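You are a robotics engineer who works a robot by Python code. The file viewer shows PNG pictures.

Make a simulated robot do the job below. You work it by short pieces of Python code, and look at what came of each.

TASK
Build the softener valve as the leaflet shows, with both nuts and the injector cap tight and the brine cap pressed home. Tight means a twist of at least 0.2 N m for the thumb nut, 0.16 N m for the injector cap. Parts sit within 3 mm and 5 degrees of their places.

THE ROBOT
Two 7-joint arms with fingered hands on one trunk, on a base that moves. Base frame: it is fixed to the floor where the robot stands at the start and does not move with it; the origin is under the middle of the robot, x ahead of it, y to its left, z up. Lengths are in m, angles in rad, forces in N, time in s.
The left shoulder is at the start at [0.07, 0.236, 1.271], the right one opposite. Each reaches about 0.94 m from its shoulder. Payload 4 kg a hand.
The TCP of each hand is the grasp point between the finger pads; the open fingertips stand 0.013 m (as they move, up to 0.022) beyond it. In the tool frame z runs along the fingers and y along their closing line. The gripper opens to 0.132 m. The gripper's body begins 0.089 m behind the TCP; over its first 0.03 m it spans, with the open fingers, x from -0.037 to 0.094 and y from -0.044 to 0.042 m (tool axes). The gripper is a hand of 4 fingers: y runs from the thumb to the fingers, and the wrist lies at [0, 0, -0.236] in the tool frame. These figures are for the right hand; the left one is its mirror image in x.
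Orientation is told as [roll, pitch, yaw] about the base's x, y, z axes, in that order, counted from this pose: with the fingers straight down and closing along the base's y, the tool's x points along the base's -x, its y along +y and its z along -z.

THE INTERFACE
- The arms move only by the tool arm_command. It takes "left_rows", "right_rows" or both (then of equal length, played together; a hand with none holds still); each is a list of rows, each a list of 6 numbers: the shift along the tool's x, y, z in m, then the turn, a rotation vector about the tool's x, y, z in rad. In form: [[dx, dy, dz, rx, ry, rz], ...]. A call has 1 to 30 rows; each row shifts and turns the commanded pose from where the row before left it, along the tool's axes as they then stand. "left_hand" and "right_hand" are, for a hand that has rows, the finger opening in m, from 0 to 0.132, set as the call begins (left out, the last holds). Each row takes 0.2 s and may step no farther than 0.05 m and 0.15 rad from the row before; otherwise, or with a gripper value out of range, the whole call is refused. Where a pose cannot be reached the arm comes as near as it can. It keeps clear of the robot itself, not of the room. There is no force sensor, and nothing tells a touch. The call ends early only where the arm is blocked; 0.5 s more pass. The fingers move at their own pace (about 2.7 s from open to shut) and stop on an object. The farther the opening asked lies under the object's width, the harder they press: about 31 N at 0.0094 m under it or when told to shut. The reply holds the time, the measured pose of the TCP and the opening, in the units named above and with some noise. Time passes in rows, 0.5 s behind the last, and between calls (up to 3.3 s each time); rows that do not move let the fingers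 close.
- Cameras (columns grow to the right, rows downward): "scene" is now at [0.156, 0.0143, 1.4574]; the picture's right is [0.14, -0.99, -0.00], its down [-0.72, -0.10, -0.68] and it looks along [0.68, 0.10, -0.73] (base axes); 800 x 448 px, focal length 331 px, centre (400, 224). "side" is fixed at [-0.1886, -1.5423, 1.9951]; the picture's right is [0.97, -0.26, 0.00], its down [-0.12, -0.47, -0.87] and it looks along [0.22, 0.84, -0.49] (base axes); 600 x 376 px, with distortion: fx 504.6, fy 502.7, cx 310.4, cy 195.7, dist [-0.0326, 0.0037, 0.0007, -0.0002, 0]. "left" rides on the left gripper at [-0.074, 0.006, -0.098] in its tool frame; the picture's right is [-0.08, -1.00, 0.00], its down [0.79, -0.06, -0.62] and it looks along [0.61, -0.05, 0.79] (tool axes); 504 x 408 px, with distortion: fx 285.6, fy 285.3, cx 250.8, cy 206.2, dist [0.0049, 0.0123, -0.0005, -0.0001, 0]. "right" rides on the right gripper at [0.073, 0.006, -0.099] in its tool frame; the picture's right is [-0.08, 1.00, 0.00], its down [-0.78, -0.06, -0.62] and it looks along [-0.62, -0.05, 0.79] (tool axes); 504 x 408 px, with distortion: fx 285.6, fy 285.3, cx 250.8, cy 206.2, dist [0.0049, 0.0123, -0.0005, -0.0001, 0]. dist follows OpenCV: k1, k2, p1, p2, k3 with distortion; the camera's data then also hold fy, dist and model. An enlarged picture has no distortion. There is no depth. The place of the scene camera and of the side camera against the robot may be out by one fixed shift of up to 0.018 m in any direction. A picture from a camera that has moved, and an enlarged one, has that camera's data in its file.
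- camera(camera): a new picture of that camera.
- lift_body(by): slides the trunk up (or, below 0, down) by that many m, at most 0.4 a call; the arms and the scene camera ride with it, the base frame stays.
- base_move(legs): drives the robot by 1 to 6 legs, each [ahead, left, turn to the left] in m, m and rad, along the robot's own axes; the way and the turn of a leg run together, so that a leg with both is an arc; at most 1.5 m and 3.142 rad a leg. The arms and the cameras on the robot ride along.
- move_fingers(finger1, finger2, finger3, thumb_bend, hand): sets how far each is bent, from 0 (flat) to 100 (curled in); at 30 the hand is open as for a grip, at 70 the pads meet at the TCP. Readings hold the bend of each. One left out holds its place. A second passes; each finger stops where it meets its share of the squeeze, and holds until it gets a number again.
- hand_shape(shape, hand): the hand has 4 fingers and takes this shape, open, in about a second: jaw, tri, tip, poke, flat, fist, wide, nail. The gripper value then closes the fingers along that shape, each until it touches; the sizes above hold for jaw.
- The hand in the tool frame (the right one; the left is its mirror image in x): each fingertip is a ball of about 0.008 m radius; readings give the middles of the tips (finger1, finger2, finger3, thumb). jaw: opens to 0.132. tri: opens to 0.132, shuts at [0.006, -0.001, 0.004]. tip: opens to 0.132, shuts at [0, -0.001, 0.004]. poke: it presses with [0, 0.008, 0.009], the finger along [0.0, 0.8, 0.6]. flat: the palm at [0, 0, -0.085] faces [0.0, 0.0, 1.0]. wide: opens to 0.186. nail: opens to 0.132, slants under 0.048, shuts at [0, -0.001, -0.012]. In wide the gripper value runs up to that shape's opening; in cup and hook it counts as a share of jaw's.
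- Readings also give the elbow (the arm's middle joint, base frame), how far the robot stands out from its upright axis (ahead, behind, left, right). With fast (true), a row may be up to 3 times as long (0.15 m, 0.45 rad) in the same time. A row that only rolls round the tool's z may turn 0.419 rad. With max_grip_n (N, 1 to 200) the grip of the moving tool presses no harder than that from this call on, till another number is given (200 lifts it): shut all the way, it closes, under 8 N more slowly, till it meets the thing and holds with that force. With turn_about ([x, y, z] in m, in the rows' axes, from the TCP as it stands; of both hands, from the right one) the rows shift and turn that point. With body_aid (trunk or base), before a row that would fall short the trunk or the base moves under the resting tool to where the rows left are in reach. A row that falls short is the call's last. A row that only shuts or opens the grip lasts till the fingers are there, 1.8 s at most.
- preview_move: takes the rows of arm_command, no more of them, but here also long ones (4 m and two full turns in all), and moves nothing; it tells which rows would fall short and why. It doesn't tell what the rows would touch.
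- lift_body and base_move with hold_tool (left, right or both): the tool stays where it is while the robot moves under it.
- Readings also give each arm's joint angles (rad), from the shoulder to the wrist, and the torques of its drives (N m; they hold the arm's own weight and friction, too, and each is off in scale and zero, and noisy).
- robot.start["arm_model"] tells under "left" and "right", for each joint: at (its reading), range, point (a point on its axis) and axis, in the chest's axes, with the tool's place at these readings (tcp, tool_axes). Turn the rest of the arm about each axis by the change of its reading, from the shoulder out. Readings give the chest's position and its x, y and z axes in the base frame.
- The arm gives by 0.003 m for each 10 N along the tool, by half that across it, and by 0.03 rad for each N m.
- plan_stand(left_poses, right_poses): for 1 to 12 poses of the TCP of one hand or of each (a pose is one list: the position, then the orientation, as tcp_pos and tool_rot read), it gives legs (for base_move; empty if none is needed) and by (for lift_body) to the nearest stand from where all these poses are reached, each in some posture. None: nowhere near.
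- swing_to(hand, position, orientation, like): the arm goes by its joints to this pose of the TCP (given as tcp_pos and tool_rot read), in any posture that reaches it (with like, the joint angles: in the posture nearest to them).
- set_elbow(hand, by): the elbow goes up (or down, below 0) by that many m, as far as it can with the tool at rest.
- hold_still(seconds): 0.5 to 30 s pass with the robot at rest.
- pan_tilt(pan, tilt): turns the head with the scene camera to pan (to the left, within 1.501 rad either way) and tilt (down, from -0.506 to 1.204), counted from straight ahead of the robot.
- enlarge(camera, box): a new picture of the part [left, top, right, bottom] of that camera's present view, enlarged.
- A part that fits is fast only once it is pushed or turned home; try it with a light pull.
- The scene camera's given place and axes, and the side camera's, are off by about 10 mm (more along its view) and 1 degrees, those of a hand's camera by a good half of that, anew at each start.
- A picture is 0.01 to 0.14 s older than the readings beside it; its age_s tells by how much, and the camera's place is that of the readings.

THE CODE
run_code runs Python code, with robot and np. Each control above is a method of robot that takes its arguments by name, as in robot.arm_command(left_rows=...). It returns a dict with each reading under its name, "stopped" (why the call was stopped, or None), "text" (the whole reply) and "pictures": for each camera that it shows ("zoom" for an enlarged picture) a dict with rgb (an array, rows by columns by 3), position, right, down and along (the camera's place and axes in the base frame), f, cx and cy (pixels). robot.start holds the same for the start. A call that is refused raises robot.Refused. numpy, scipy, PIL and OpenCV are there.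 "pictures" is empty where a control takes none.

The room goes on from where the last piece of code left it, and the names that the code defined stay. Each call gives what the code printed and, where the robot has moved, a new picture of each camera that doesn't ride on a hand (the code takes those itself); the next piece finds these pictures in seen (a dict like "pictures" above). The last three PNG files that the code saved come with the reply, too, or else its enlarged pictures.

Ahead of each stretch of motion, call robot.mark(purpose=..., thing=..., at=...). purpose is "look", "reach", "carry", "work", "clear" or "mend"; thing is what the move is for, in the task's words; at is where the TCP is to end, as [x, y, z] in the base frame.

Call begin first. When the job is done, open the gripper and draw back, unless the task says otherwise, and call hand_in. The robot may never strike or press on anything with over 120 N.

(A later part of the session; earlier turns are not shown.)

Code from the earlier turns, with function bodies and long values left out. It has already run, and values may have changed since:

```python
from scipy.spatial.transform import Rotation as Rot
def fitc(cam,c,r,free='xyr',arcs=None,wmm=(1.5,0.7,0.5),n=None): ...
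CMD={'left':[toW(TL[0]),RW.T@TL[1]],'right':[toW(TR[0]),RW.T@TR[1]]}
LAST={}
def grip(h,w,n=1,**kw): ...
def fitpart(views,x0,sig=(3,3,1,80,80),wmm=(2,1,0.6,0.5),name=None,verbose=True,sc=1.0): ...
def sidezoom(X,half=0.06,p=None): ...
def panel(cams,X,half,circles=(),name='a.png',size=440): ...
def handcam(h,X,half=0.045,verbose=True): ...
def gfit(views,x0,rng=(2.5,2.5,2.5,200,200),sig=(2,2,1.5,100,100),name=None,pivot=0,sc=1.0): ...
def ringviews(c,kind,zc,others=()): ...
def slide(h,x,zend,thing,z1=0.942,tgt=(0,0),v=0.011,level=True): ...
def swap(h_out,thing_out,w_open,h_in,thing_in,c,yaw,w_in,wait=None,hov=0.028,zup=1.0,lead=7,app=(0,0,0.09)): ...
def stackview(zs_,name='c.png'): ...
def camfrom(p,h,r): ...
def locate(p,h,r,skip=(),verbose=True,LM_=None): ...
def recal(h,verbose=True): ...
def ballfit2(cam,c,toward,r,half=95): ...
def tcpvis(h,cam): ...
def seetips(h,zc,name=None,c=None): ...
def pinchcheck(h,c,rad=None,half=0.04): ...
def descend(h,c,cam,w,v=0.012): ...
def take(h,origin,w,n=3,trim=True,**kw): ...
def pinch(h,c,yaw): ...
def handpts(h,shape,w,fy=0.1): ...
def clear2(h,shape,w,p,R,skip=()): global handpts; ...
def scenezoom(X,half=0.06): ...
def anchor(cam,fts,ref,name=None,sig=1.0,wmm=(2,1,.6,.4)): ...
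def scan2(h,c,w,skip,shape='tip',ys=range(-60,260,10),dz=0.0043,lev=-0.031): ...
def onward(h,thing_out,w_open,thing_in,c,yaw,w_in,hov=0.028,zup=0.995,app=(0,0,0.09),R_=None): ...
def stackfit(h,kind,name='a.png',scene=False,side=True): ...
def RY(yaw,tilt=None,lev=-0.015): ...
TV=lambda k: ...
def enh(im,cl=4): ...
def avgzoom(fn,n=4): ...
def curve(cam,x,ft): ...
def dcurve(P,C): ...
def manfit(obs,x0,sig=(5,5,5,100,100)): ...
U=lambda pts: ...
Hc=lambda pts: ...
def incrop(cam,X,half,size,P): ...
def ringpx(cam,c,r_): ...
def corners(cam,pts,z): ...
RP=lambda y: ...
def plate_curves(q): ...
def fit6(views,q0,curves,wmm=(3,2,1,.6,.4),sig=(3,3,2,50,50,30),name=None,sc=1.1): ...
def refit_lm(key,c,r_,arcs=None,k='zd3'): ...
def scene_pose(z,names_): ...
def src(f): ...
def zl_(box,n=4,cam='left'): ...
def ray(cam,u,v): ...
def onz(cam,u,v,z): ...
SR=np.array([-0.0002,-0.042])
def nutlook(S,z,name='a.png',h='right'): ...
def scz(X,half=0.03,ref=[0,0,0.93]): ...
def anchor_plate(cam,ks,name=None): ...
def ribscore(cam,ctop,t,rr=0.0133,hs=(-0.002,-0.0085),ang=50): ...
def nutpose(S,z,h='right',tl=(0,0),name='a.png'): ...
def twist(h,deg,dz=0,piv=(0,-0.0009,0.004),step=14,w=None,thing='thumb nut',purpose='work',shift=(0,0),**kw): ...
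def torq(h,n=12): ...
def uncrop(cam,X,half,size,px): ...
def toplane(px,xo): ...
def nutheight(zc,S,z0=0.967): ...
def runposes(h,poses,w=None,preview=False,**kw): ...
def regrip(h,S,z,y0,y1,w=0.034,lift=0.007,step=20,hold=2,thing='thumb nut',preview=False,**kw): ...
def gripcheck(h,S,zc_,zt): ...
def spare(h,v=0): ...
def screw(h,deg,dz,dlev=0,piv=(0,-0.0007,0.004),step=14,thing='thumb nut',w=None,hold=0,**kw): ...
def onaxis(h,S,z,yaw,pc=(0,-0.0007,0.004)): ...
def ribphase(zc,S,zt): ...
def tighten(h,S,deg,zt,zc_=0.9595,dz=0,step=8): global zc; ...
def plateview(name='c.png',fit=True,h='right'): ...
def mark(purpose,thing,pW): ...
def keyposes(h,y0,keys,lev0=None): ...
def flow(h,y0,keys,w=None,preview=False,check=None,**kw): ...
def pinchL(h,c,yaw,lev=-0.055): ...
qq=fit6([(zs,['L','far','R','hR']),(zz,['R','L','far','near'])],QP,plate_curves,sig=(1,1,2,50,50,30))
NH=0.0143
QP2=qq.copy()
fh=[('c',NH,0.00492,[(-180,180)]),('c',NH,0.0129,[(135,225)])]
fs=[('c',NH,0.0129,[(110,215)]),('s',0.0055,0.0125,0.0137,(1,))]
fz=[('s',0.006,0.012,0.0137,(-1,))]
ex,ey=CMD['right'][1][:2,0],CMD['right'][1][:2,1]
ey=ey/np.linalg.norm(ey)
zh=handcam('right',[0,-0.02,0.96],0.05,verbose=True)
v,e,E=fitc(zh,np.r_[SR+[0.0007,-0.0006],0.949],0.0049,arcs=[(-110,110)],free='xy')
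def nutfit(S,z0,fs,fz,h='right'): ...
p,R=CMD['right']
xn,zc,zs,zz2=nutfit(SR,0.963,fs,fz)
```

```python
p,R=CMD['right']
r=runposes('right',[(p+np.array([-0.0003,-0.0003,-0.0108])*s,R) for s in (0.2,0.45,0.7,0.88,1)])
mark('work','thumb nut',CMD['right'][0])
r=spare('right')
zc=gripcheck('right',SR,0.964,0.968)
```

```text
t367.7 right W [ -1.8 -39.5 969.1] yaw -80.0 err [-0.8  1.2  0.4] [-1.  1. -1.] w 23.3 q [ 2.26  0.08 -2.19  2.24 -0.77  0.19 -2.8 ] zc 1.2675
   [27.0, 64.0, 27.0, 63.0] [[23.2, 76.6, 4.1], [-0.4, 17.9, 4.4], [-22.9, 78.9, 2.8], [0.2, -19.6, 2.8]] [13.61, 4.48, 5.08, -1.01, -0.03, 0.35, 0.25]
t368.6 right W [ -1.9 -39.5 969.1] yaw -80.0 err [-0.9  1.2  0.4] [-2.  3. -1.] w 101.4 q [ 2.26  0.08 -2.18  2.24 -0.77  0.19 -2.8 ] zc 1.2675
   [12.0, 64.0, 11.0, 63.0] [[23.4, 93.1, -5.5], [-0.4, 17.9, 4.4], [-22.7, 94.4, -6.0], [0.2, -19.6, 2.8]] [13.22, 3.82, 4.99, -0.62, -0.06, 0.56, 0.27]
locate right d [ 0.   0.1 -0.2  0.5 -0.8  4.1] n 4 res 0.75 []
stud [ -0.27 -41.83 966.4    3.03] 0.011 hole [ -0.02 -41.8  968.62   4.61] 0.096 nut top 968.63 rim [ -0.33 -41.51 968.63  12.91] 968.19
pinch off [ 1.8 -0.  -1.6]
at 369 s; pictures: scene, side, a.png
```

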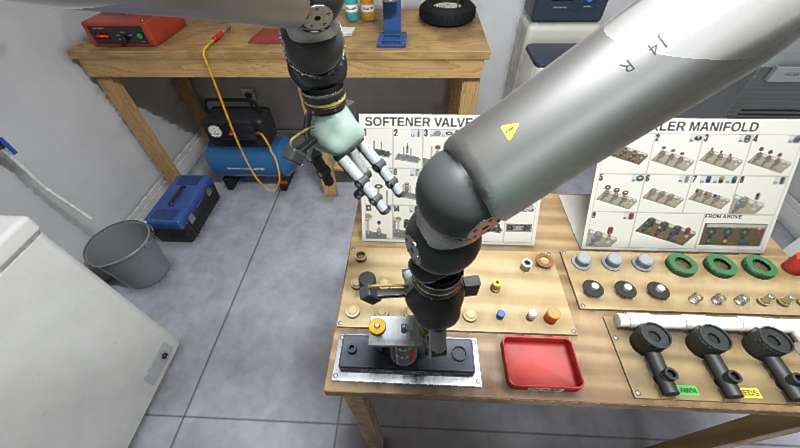

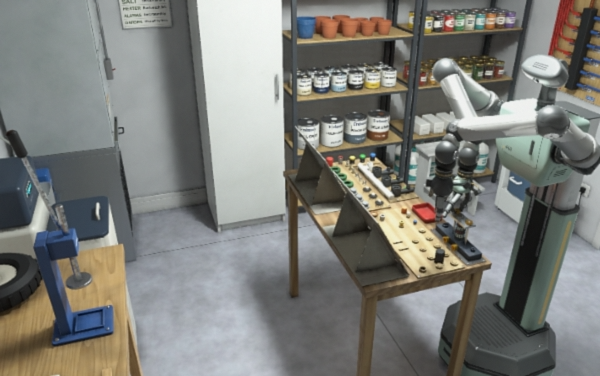

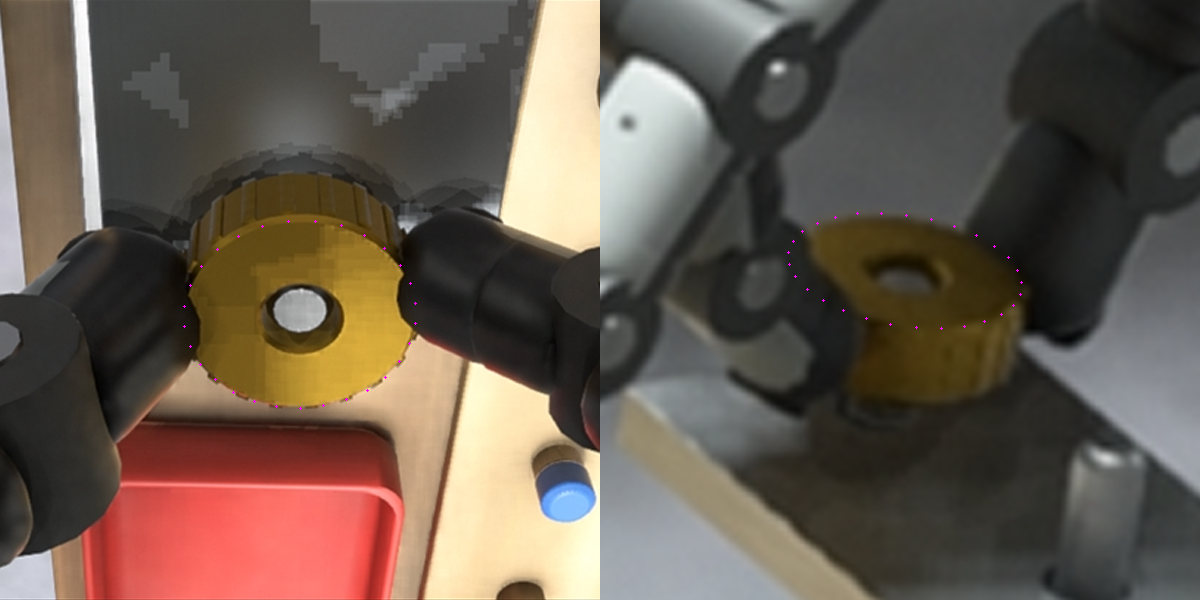

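```python
def screw(h,deg,dz,dlev=0,piv=(0,-0.0007,0.004),step=14,thing='thumb nut',w=None,hold=0,shift=(0,0),**kw):
    p,R=CMD[h]; c=p+R@np.array(piv); sg=np.sign(deg); A=[0]*hold+[sg*4,sg*12]; n=int(np.ceil((abs(deg)-12)/step)); A+=[sg*12+(deg-sg*12)*(i+1)/n for i in range(n)]
    poses=[]
    for i,a in enumerate(A):
        k=np.clip((i-hold+1)/2,0,1); Q=Rot.from_euler('z',np.radians(a)).as_matrix()@R@Rot.from_euler('x',dlev*k).as_matrix()
        poses.append((c+[shift[0]*k,shift[1]*k,dz*a/deg]-Q@np.array(piv),Q))
    mark('work',thing,poses[-1][0]); return runposes(h,poses,w,**kw)
r=screw('right',-330,-0.001,piv=(-0.0013,-0.0007,0.004),shift=(0.0006,0.0003),step=13)
zc=gripcheck('right',SR,0.963,0.967)
```

```text
t374.4 right W [ -1.5 -40.2 966.8] yaw -50.3 err [-0.4  0.2 -0.9] [-1.  0. -5.] w 104.1 q [ 1.91  0.27 -1.86  2.22 -1.21  0.09  2.85] zc 1.2671
   [9.0, 64.0, 8.0, 63.0] [[22.8, 95.4, -8.7], [-0.4, 17.9, 4.4], [-23.2, 95.5, -7.8], [-0.1, -21.5, 2.9]] [14.84, 2.33, 7.32, -0.78, 0.09, 0.28, 0.21]
locate right d [-1.1 -0.7 -0.4 -1.7  3.5 -7.1] n 7 res 1.05 ['e2', 'b4']
stud [ -0.14 -41.84 966.4    2.98] 0.014 hole [ -0.06 -41.77 967.07   4.82] 0.034 nut top 967.07 rim [ -0.17 -41.78 967.07  12.79] 966.98
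pinch off [ 1.1  0.3 -0. ]
at 374 s; pictures: scene, side, a.png
```

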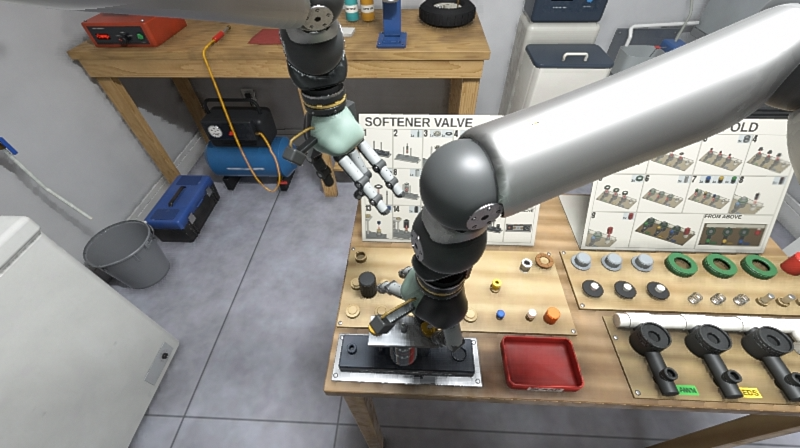

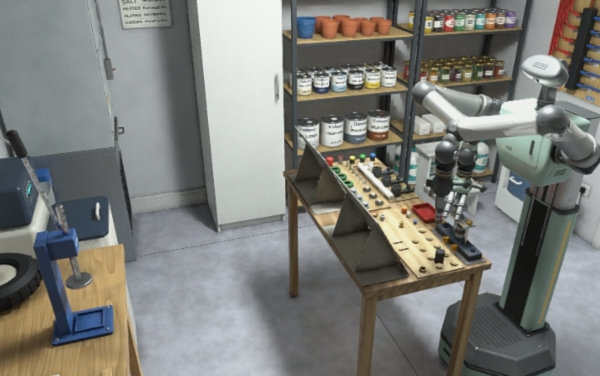

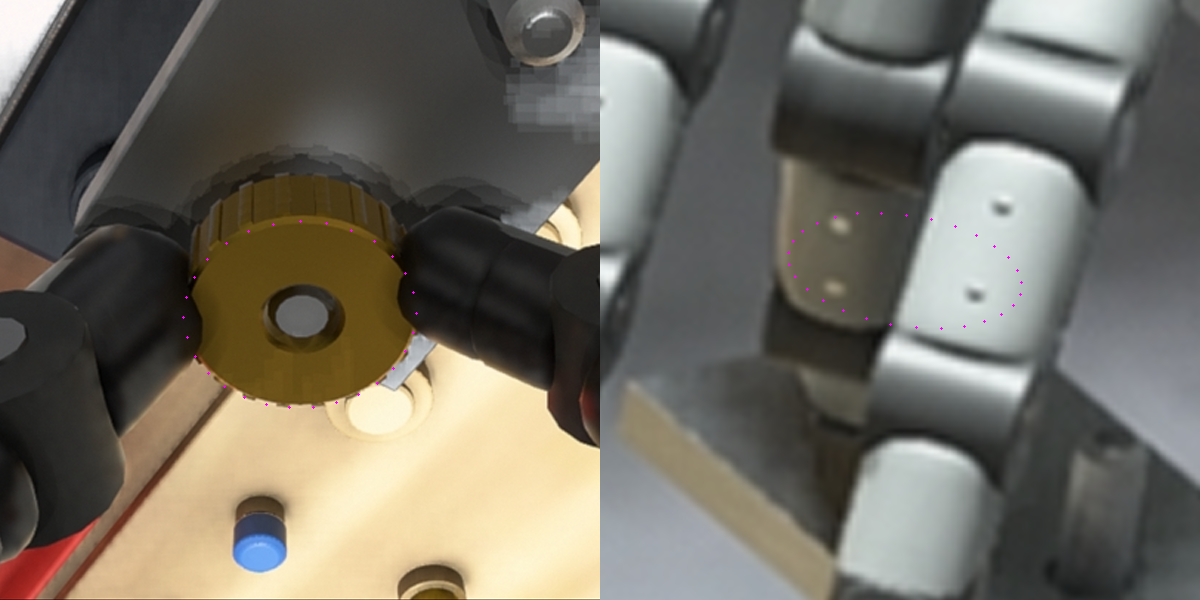

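```python
def stroke(S,z,y0,deg,dz,zt,flat=True,y1=280):
    r=regrip('right',S,z,y0,y1)
    mark('work','thumb nut',CMD['right'][0])
    r=grip('right',0.021,n=3)
    if flat:
        r=spare('right'); assert max(r['right_bend'][0],r['right_bend'][2])<=14
    assert 0.021<np.linalg.norm(np.diff(np.array(r['right_fingertips'])[[1,3]],axis=0))-0.015<0.027
    r=screw('right',deg,dz)
    return gripcheck('right',S,z+dz,zt)
zc=stroke(SR,0.9635,-50,-330,-0.0008,0.9658)
```

```text
t380.0 right W [  1.  -42.3 966. ] yaw -80.0 err [ 0.9 -0.7 -1.5] [-2.  3. -1.] w 34.7 q [ 2.31  0.03 -2.26  2.24 -0.67  0.19 -2.78] zc 1.2676
   [2.0, 60.0, 0.0, 59.0] [[23.5, 102.6, -12.0], [-0.2, 25.1, 5.3], [-22.6, 102.5, -11.6], [-0.2, -25.7, 3.0]] [13.98, 4.71, 4.66, -2.35, -0.06, 0.01, 0.22]
t381.7 right W [  1.  -42.3 965.8] yaw -80.3 err [ 0.9 -0.7 -1.7] [-3.  4. -5.] w 24.9 q [ 2.31  0.03 -2.26  2.24 -0.67  0.19 -2.78] zc 1.2676
  tips [[24.1, 85.0, 0.0], [0.3, 16.6, 3.8], [-22.9, 87.9, -0.9], [-0.4, -21.7, 3.1]] [19.0, 65.0, 15.0, 62.0]
t382.6 right W [  1.  -42.3 965.8] yaw -80.3 err [ 0.9 -0.7 -1.7] [-3.  4. -5.] w 108.6 q [ 2.31  0.03 -2.26  2.24 -0.67  0.19 -2.78] zc 1.2676
   [5.0, 65.0, 9.0, 62.0] [[23.1, 98.7, -9.2], [0.3, 16.6, 3.8], [-22.8, 94.7, -6.3], [-0.4, -21.7, 3.1]] [14.31, 5.42, 5.07, -2.02, -0.15, -0.06, 0.22]
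t388.0 right W [ -0.4 -40.5 966.4] yaw -50.3 err [-0.4  0.9 -0.3] [-2.  5. -5.] w 110.5 q [ 1.9   0.27 -1.86  2.22 -1.21  0.08  2.85] zc 1.2682
   [2.0, 65.0, 9.0, 62.0] [[23.3, 100.6, -11.1], [0.5, 16.4, 4.9], [-22.8, 94.7, -6.3], [-0.1, -21.3, 3.2]] [17.02, 2.39, 8.57, -0.98, 0.04, -0.3, 0.25]
locate right d [-1.  -1.1  0.4 -0.5  0.5 -1.7] n 8 res 1.3 ['b4']
stud [ -0.24 -41.86 966.4    2.99] 0.013 hole [ -0.23 -41.85 965.87   4.93] 0.015 nut top 965.87 rim [ -0.25 -41.82 965.87  12.83] 965.83
pinch off [0.1 0.7 1. ]
at 388 s; pictures: scene, side, a.png
```

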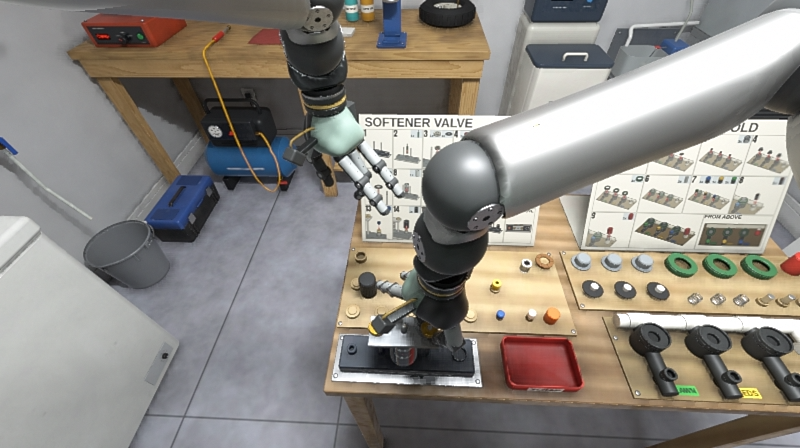

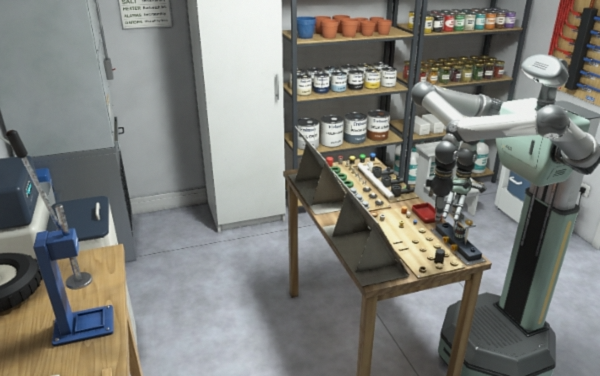

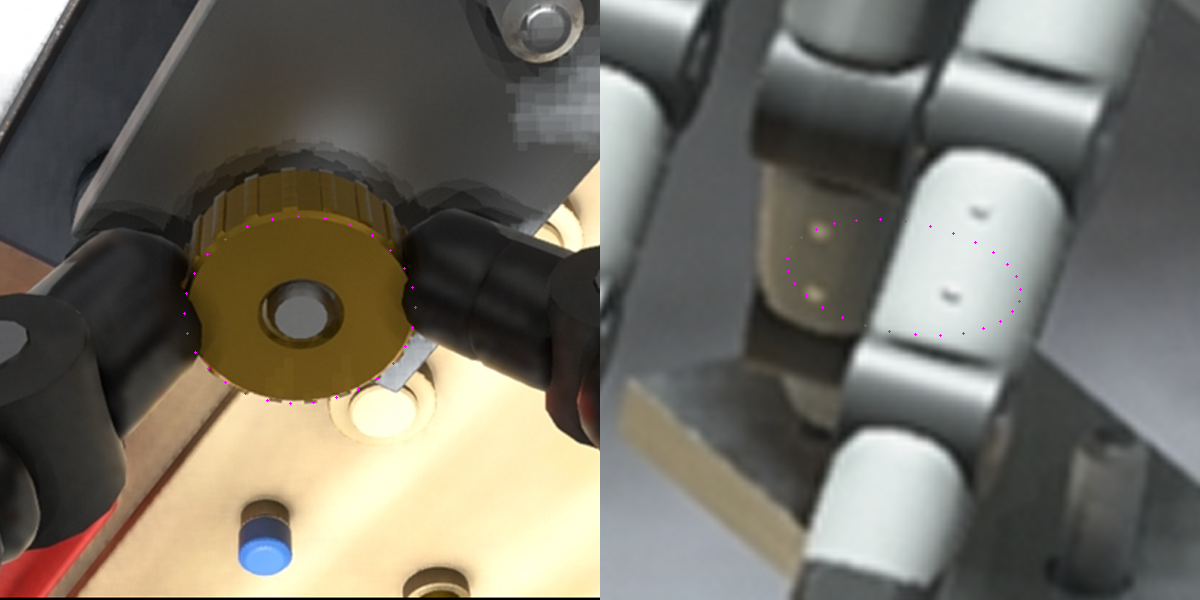

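```python
zc=stroke(SR,0.9630,-50,-330,-0.0003,0.9647)
```

```text
t393.7 right W [ -0.2 -40.5 966.8] yaw -80.1 err [-0.3  1.1 -0.2] [-5.  0. -2.] w 32.7 q [ 2.31  0.04 -2.24  2.24 -0.69  0.19 -2.78] zc 1.2661
   [2.0, 60.0, 1.0, 60.0] [[23.5, 101.7, -10.1], [-0.3, 24.8, 4.3], [-22.6, 103.2, -12.0], [0.3, -25.7, 4.0]] [14.34, 4.75, 4.82, -2.26, -0.24, 0.07, 0.26]
t395.2 right W [ -0.6 -40.4 966.5] yaw -80.1 err [-0.7  1.2 -0.5] [-7.  3. -3.] w 23.8 q [ 2.31  0.03 -2.24  2.24 -0.69  0.19 -2.78] zc 1.2661
  tips [[23.1, 89.1, -1.6], [-0.5, 18.6, 3.8], [-22.3, 88.7, -0.5], [-0.4, -21.5, 3.3]] [14.0, 64.0, 15.0, 63.0]
t396.2 right W [ -0.7 -40.4 966.7] yaw -80.3 err [-0.8  1.3 -0.3] [-4.  1. -6.] w 102.3 q [ 2.31  0.04 -2.24  2.24 -0.69  0.19 -2.78] zc 1.2661
   [9.0, 64.0, 9.0, 63.0] [[23.0, 94.2, -4.6], [-0.5, 18.6, 3.8], [-23.8, 94.4, -5.5], [0.1, -20.7, 3.7]] [15.09, 5.65, 4.95, -3.27, -0.37, -0.51, 0.2]
t401.7 right W [ -1.2 -40.3 966.8] yaw -50.2 err [-1.3  1.1  0.1] [-1.  3. -4.] w 102.2 q [ 1.9   0.27 -1.85  2.22 -1.21  0.08  2.85] zc 1.265
   [9.0, 64.0, 9.0, 64.0] [[23.0, 94.2, -4.6], [-0.5, 18.6, 3.8], [-23.8, 94.4, -5.5], [0.8, -20.3, 5.3]] [17.81, 3.6, 8.97, -2.68, -0.28, -0.82, 0.29]
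locate right d [-1.2 -0.9  1.5 -2.4  0.7 -0.9] n 7 res 1.08 ['b4']
stud [ -0.03 -41.96 966.4    2.98] 0.018 hole [ -0.02 -41.91 964.06   4.49] 0.077 nut top 964.01 rim [  0.24 -42.36 964.01  12.93] 964.67
pinch off [-0.3 -0.1  1.2]
at 402 s; pictures: scene, side, a.png
```

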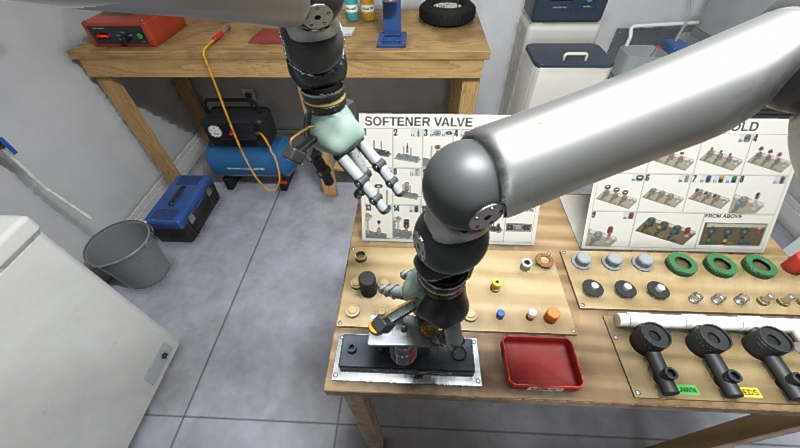

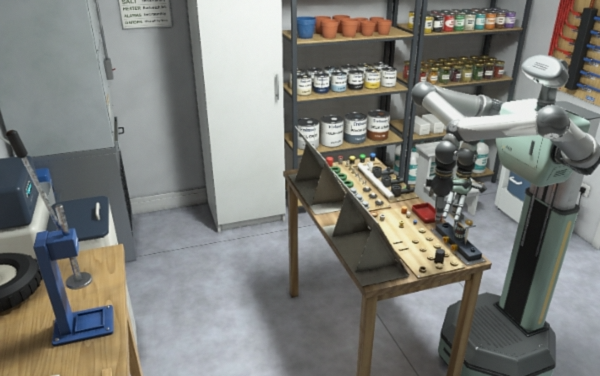

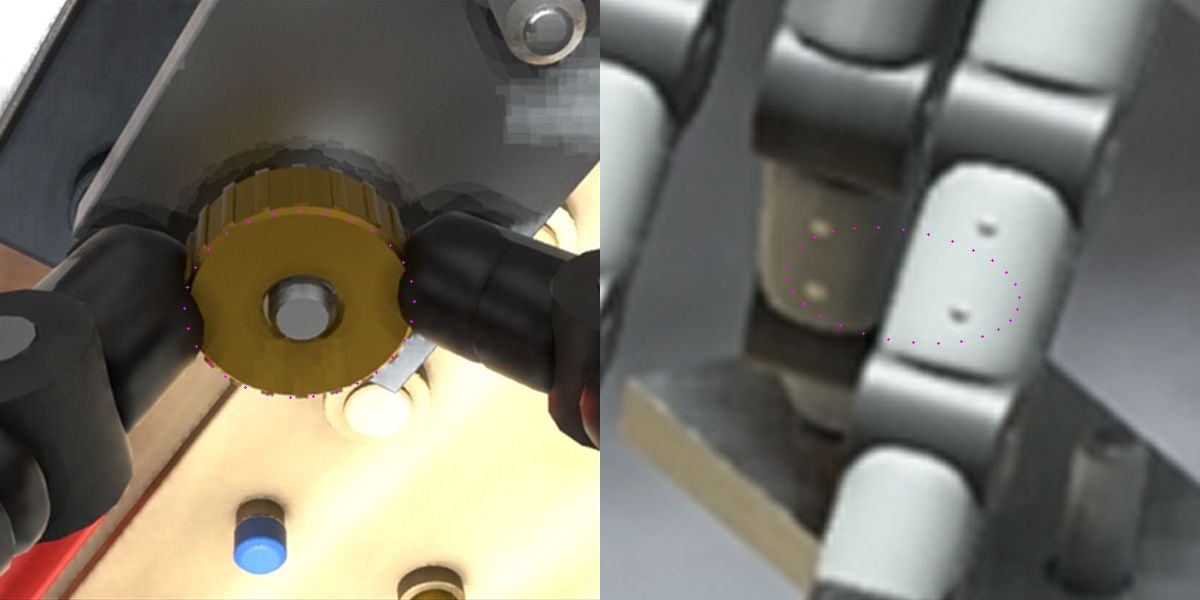

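```python
zc=stroke(SR,0.9613,-50,-243,-0.0005,0.9638,flat=False)
```

```text
t407.6 right W [ -0.5 -40.8 964.3] yaw -80.1 err [-0.6  0.8 -1. ] [-5. -6. -3.] w 33.4 q [ 2.29  0.04 -2.23  2.24 -0.71  0.18 -2.78] zc 1.2652
   [2.0, 60.0, 1.0, 60.0] [[22.8, 101.8, -12.2], [-0.4, 25.7, 5.1], [-23.2, 102.1, -12.0], [0.1, -25.7, 4.0]] [14.79, 5.43, 4.89, -1.74, -0.21, 0.06, 0.26]
t409.3 right W [ -0.9 -42.1 965.1] yaw -80.2 err [-1.  -0.4 -0.2] [-6. -3. -4.] w 25.5 q [ 2.3   0.04 -2.23  2.24 -0.71  0.18 -2.78] zc 1.2652
  tips [[23.1, 82.8, 1.3], [-0.3, 18.0, 4.1], [-22.9, 85.2, 0.9], [-0.4, -21.1, 2.7]] [21.0, 65.0, 18.0, 62.0]
t413.6 right W [ -1.1 -42.4 964.8] yaw 36.5 err [-0.5 -1.1 -0. ] [ 2.  3. -8.] w 24.0 q [ 1.95  0.29 -1.93  2.17 -1.1   0.18  1.27] zc 1.2678
   [26.0, 64.0, 19.0, 63.0] [[22.9, 77.5, 3.0], [0.8, 19.7, 4.3], [-22.9, 85.2, 0.9], [0.3, -20.0, 2.2]] [16.09, 3.15, 7.71, -1.32, -0.22, -0.23, 0.26]
locate right d [-0.2  0.3 -0.3  2.1 -0.6 -2.1] n 5 res 1.56 ['e2', 'g2p']
stud [  0.35 -42.09 966.4    3.33] 0.089 hole [  0.33 -42.04 964.86   4.43] 0.058 nut top 964.88 rim [  0.09 -42.62 964.88  12.74] 964.16
pinch off [-0.5 -1.3 -0.6]
at 414 s; pictures: scene, side, a.png
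```

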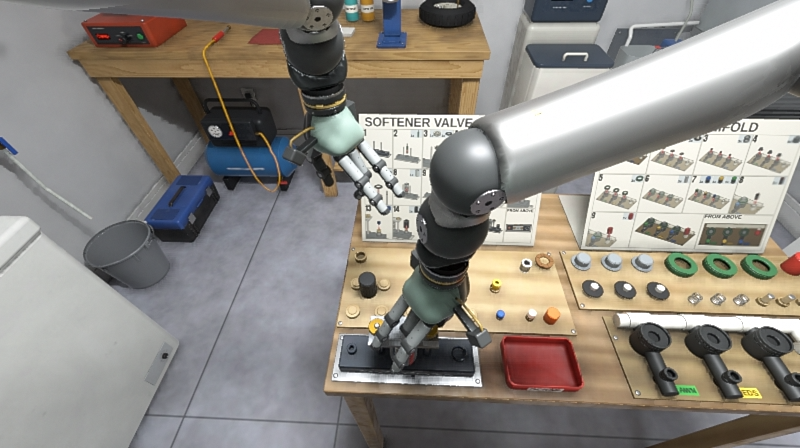

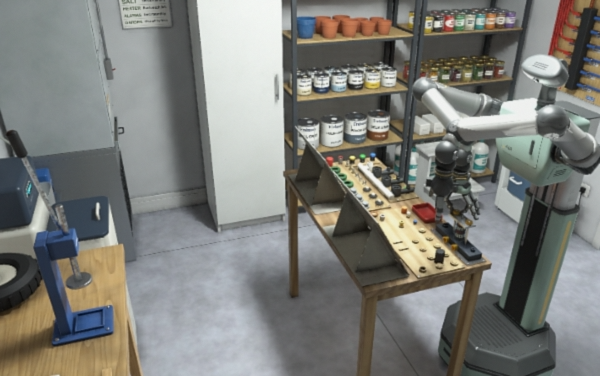

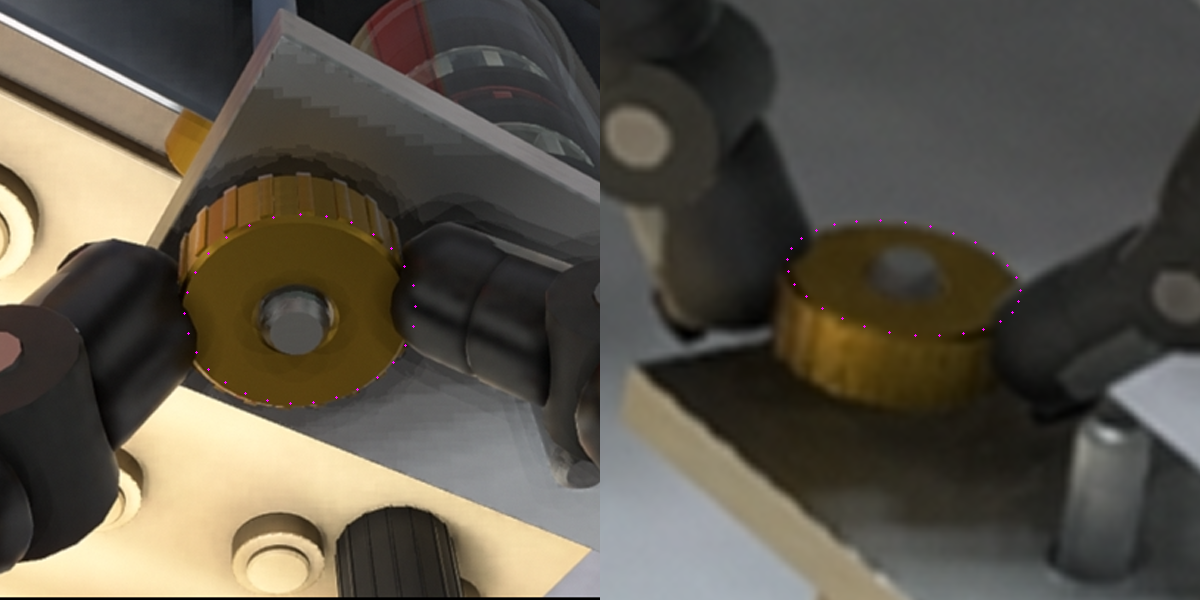

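```python
r=regrip('right',SR,0.9605,37,280,max_grip_n=22)
mark('work','thumb nut',CMD['right'][0])
r=grip('right',0.016,n=4)
zc=gripcheck('right',SR,0.9605,0.9638); print(ribphase(zc,SR,0.9638)[20])
r=tighten('right',SR,-135,0.9634,zc_=0.960,dz=-0.0004,step=11)
```

```text
t418.3 right W [ -0.7 -42.5 965.4] yaw -80.2 err [-0.8 -0.8  0.9] [-7. -0. -4.] w 34.3 q [ 2.29  0.04 -2.23  2.24 -0.71  0.18 -2.78] zc 1.2666
   [2.0, 60.0, 1.0, 60.0] [[22.7, 102.1, -12.1], [0.0, 25.0, 4.5], [-23.2, 102.0, -12.9], [0.5, -26.1, 2.8]] [14.38, 5.32, 5.23, -1.83, -0.06, -0.17, 0.21]
t420.4 right W [  0.3 -42.2 964.3] yaw -80.4 err [ 0.2 -0.5 -0.2] [-5. -2. -8.] w 23.6 q [ 2.29  0.04 -2.23  2.24 -0.71  0.18 -2.78] zc 1.2666
  tips [[22.6, 78.9, 3.9], [0.6, 16.8, 4.3], [-23.4, 85.7, 0.7], [0.1, -20.5, 3.4]] [26.0, 65.0, 19.0, 63.0]
locate right d [-1.4 -0.  -1.3  0.3  0.3  2.7] n 4 res 0.96 []
stud [ -0.17 -42.02 966.4    2.99] 0.026 hole [ -0.17 -42.02 963.86   4.94] 0.03 nut top 963.86 rim [ -0.16 -42.16 963.86  13.03] 964.05
pinch off [-0.4  0.4 -0.9]
(246, 6.7)
t423.7 right W [ -1.3 -42.3 964.5] yaw 144.4 err [-0.8 -0.3  0.4] [ -3.  -3. -10.] w 23.5 q [ 2.1   0.13 -2.06  2.13 -1.    0.29 -0.54] zc 1.2667
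   [26.0, 65.0, 27.0, 63.0] [[22.3, 77.7, 4.2], [0.6, 16.8, 4.3], [-22.4, 77.1, 3.4], [0.1, -20.5, 3.4]] [16.57, 4.8, 5.85, -1.97, -0.94, 0.25, 0.27]
locate right d [ 0.6  0.3 -0.1  3.  -4.1 -4.8] n 6 res 1.25 ['g1p', 'sA']
stud [  0.14 -42.07 966.4    2.98] 0.018 hole [  0.16 -42.05 962.74   4.53] 0.056 nut top 962.74 rim [ -0.13 -41.78 962.74  12.95] 963.3
pinch off [ 0.2  0.2 -0.9]
(372, 17.7)
at 424 s; pictures: scene, side, a.png
```

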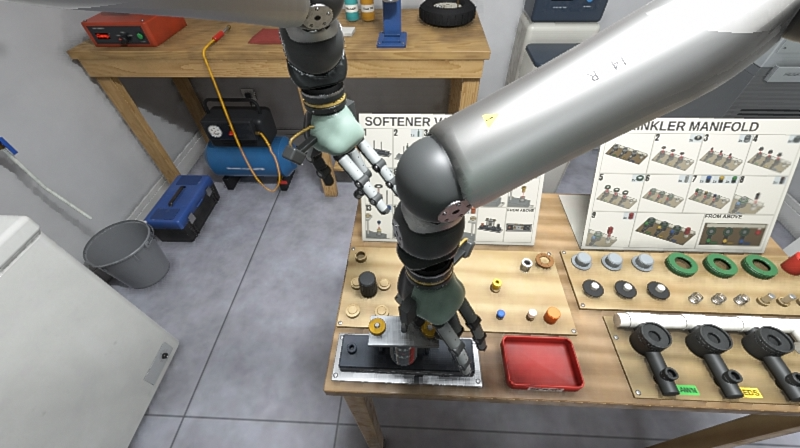

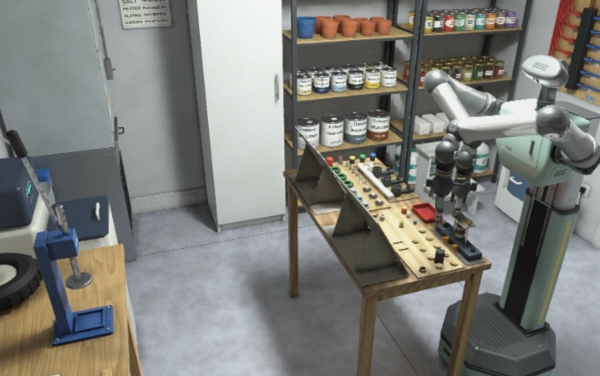

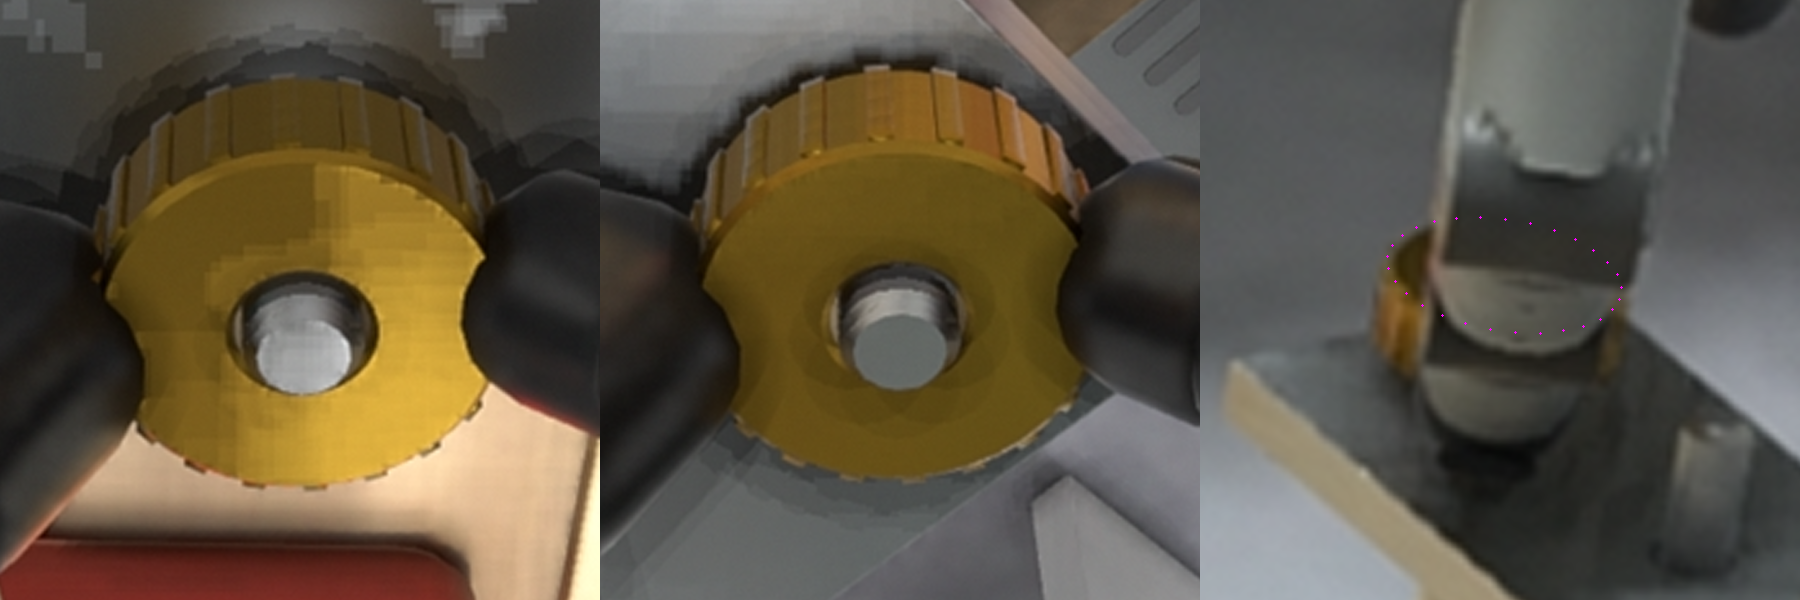

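```python
r=tighten('right',SR,-27,0.9633,zc_=0.960)
```

```text
t424.9 right W [ -1.2 -42.1 964.4] yaw 117.5 err [-0.5 -0.2  0.3] [-4. -5. -8.] w 23.5 q [ 2.06  0.17 -2.03  2.13 -1.03  0.28 -0.1 ] zc 1.2666
   [26.0, 65.0, 27.0, 63.0] [[22.3, 77.7, 4.2], [0.6, 16.8, 4.3], [-22.4, 77.1, 3.4], [0.1, -20.5, 3.4]] [16.16, 3.96, 6.59, -1.76, -0.96, 0.21, 0.22]
locate right d [ 1.  -0.1  0.7  0.2 -4.8 -4.5] n 6 res 1.86 ['g1p', 'g2p', 'stem']
stud [  0.15 -41.99 966.4    2.98] 0.023 hole [  0.08 -42.01 963.28   4.85] 0.075 nut top 963.29 rim [  0.16 -41.99 963.29  12.84] 963.29
pinch off [-0.4 -0.1 -0.2]
(268, 8.6)
at 425 s; pictures: scene, side, a.png
```

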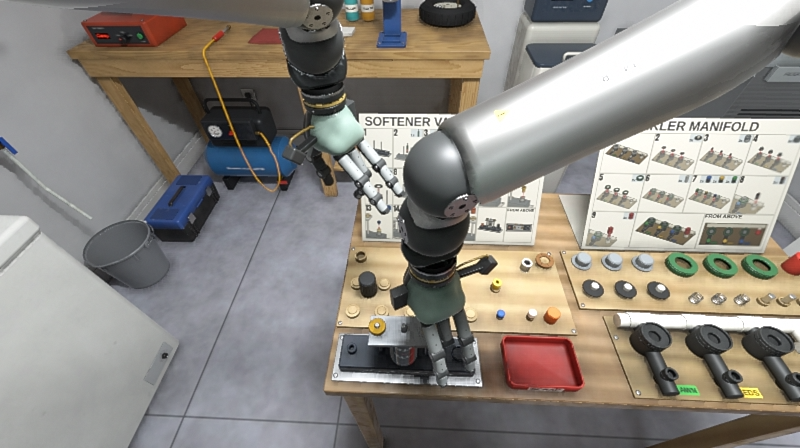

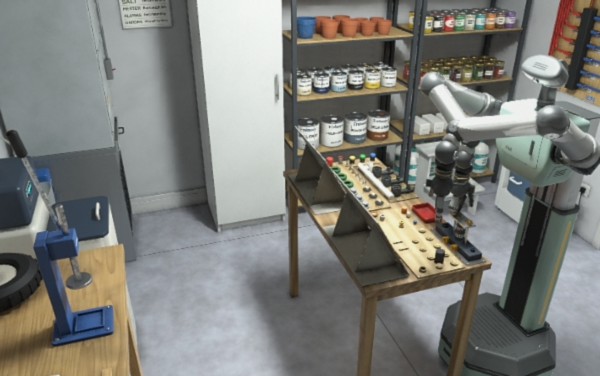

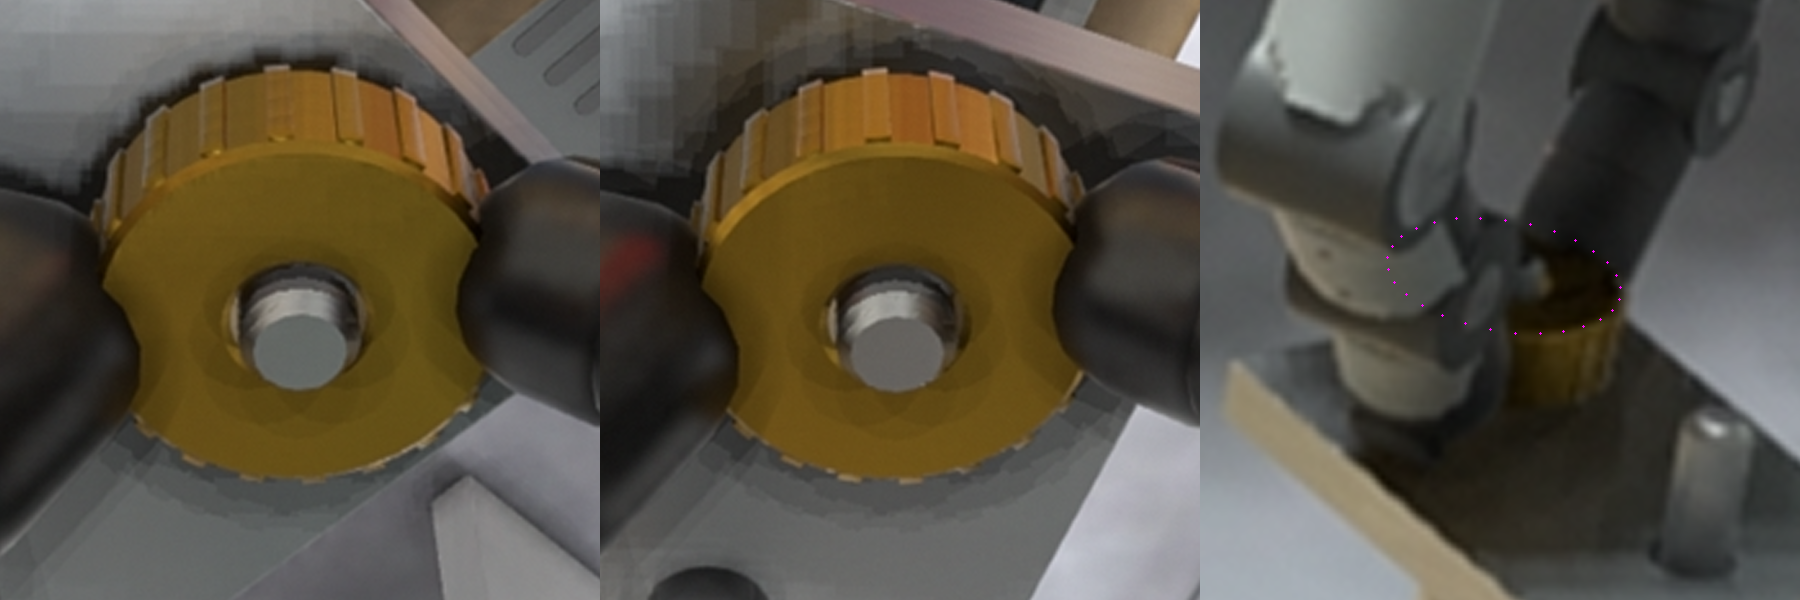

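```python
r=tighten('right',SR,-45,0.9631,zc_=0.960)
```

```text
t426.6 right W [ -1.1 -40.5 964.3] yaw 72.9 err [-0.3  1.   0.2] [-4.  3. -1.] w 23.4 q [ 2.    0.24 -1.98  2.14 -1.06  0.25  0.65] zc 1.2655
   [26.0, 65.0, 27.0, 63.0] [[22.3, 77.7, 4.2], [0.6, 16.8, 4.3], [-22.4, 77.1, 3.4], [0.1, -20.5, 3.4]] [16.2, 2.78, 7.32, -1.74, -0.36, 0.21, 0.31]
locate right d [ 1.2 -0.2 -0.2  4.2 -7.2 -3.2] n 6 res 1.18 []
stud [  0.16 -41.3  966.4    2.98] 0.02 hole [  0.21 -41.31 963.31   4.92] 0.071 nut top 963.32 rim [  0.07 -41.44 963.32  12.82] 963.1
pinch off [-1.3 -0.1 -0.5]
(291, 16.4)
at 427 s; pictures: scene, side, a.png
```

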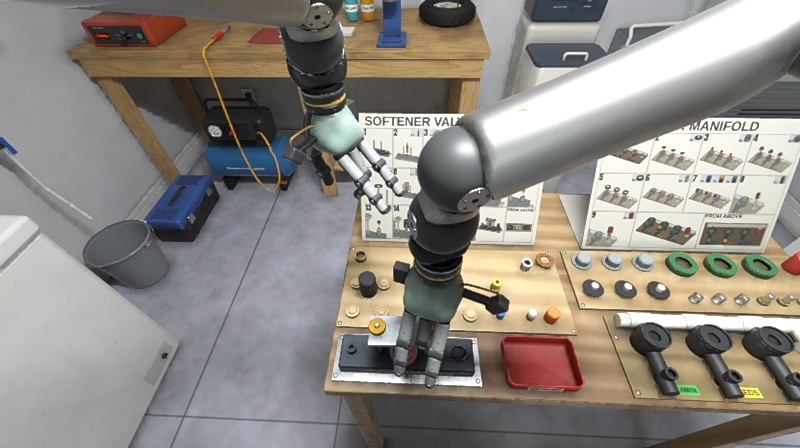

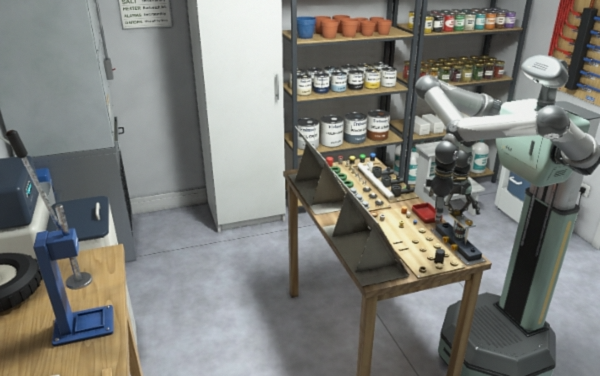

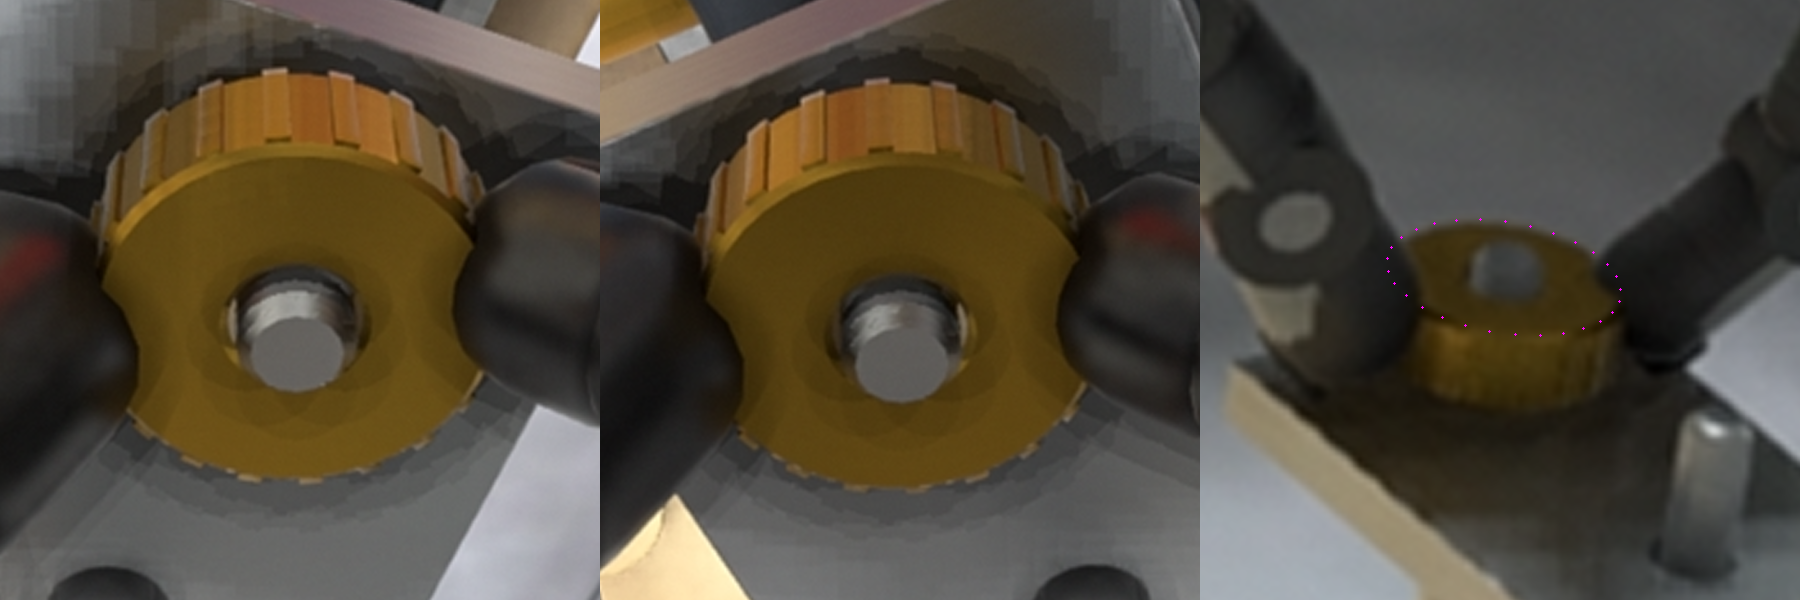

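```python
r=tighten('right',SR,-35,0.963,zc_=0.960)
def torq(h,n=3):
    T=np.array([LAST[h+'_joint torques']]+[robot.hold_still(seconds=0.5)[h+'_joint torques'] for i in range(n)]); print('j7',T[:,6],T[:,6].mean().round(3)); return T
T=torq('right',2)
```

```text
t427.9 right W [ -0.8 -40.9 964.3] yaw 37.9 err [-0.2  0.5  0.2] [-6.  3. -1.] w 23.2 q [ 1.96  0.28 -1.93  2.17 -1.1   0.19  1.26] zc 1.265
   [26.0, 65.0, 27.0, 63.0] [[22.3, 77.7, 4.2], [0.6, 16.8, 4.3], [-22.4, 77.1, 3.4], [0.1, -20.5, 3.4]] [16.12, 3.37, 7.06, -1.1, -0.76, 0.22, 0.25]
locate right d [-0.7 -0.  -0.3  2.7 -1.1 -1.7] n 5 res 3.02 ['g2p']
stud [  0.29 -42.17 966.4    3.73] 0.103 hole [  0.4  -42.27 964.47   4.83] 0.09 nut top 964.52 rim [  0.23 -42.51 964.52  12.63] 964.18
pinch off [-1.3 -0.8 -0.7]
(396, 1.3)
j7 [0.25 0.23 0.27] 0.25
at 429 s; pictures: scene, side, a.png
```

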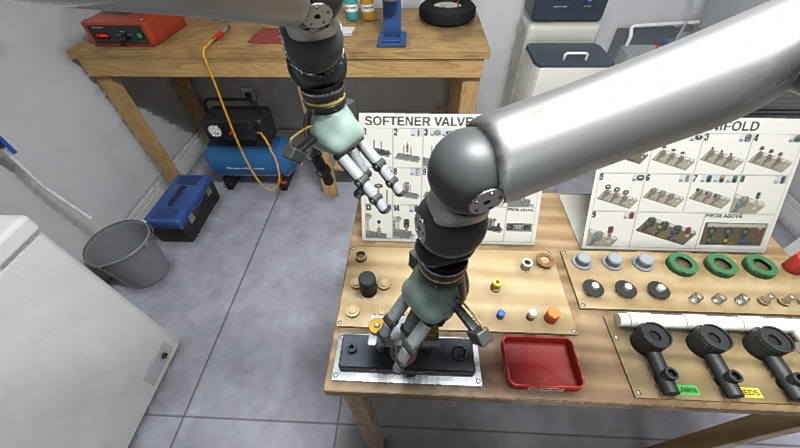

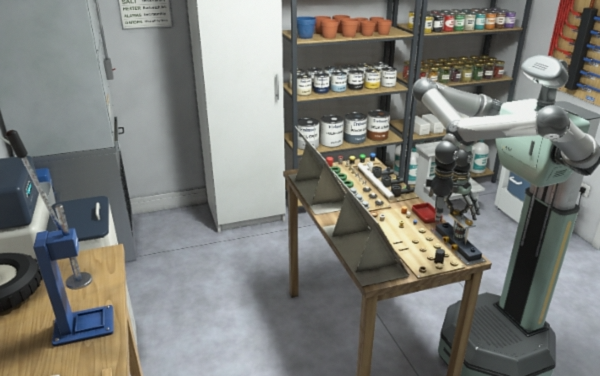

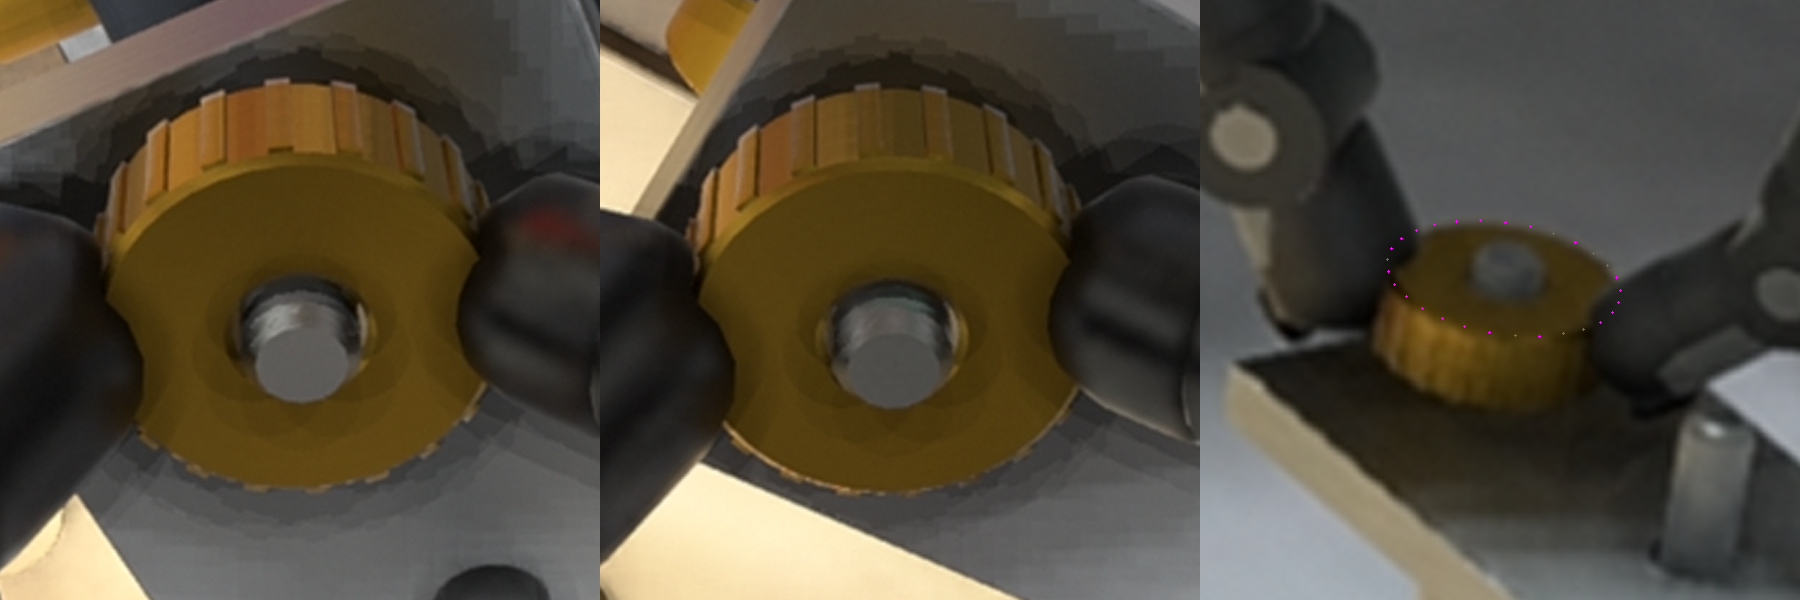

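```python
zs,zz=plateview()
qq=fit6([(zs,['L','far']),(zz,['R','L','far','near'])],QP2,plate_curves,sig=(1,1,2,50,50,30)); print(QP2*1000)
qq=fit6([(zs,['L','far','R'])],QP2,plate_curves,sig=(.1,.1,2,50,5,1))
```

```text
scene d [-0.54 -0.34  0.52  0.25 -0.04  0.05] 6 1.04
fit6 [ -0.14  -0.74 943.17  -5.8    2.61  15.06] [('L', 0.11, 0.11, 23), ('far', 0.04, 0.21, 24), ('R', -0.13, 0.18, 19), ('L', 0.03, 0.05, 19), ('far', -0.11, 0.14, 9), ('near', -0.01, 0.09, 19)]
[ -0.0384  -0.6053 943.0784  -1.7991  -1.0039  17.4827]
fit6 [  0.01  -0.64 943.43  -7.79   0.19  17.39] [('L', 0.08, 0.13, 24), ('far', 0.17, 0.27, 24), ('R', 0.33, 0.49, 21)]
at 429 s; pictures: c.png
```

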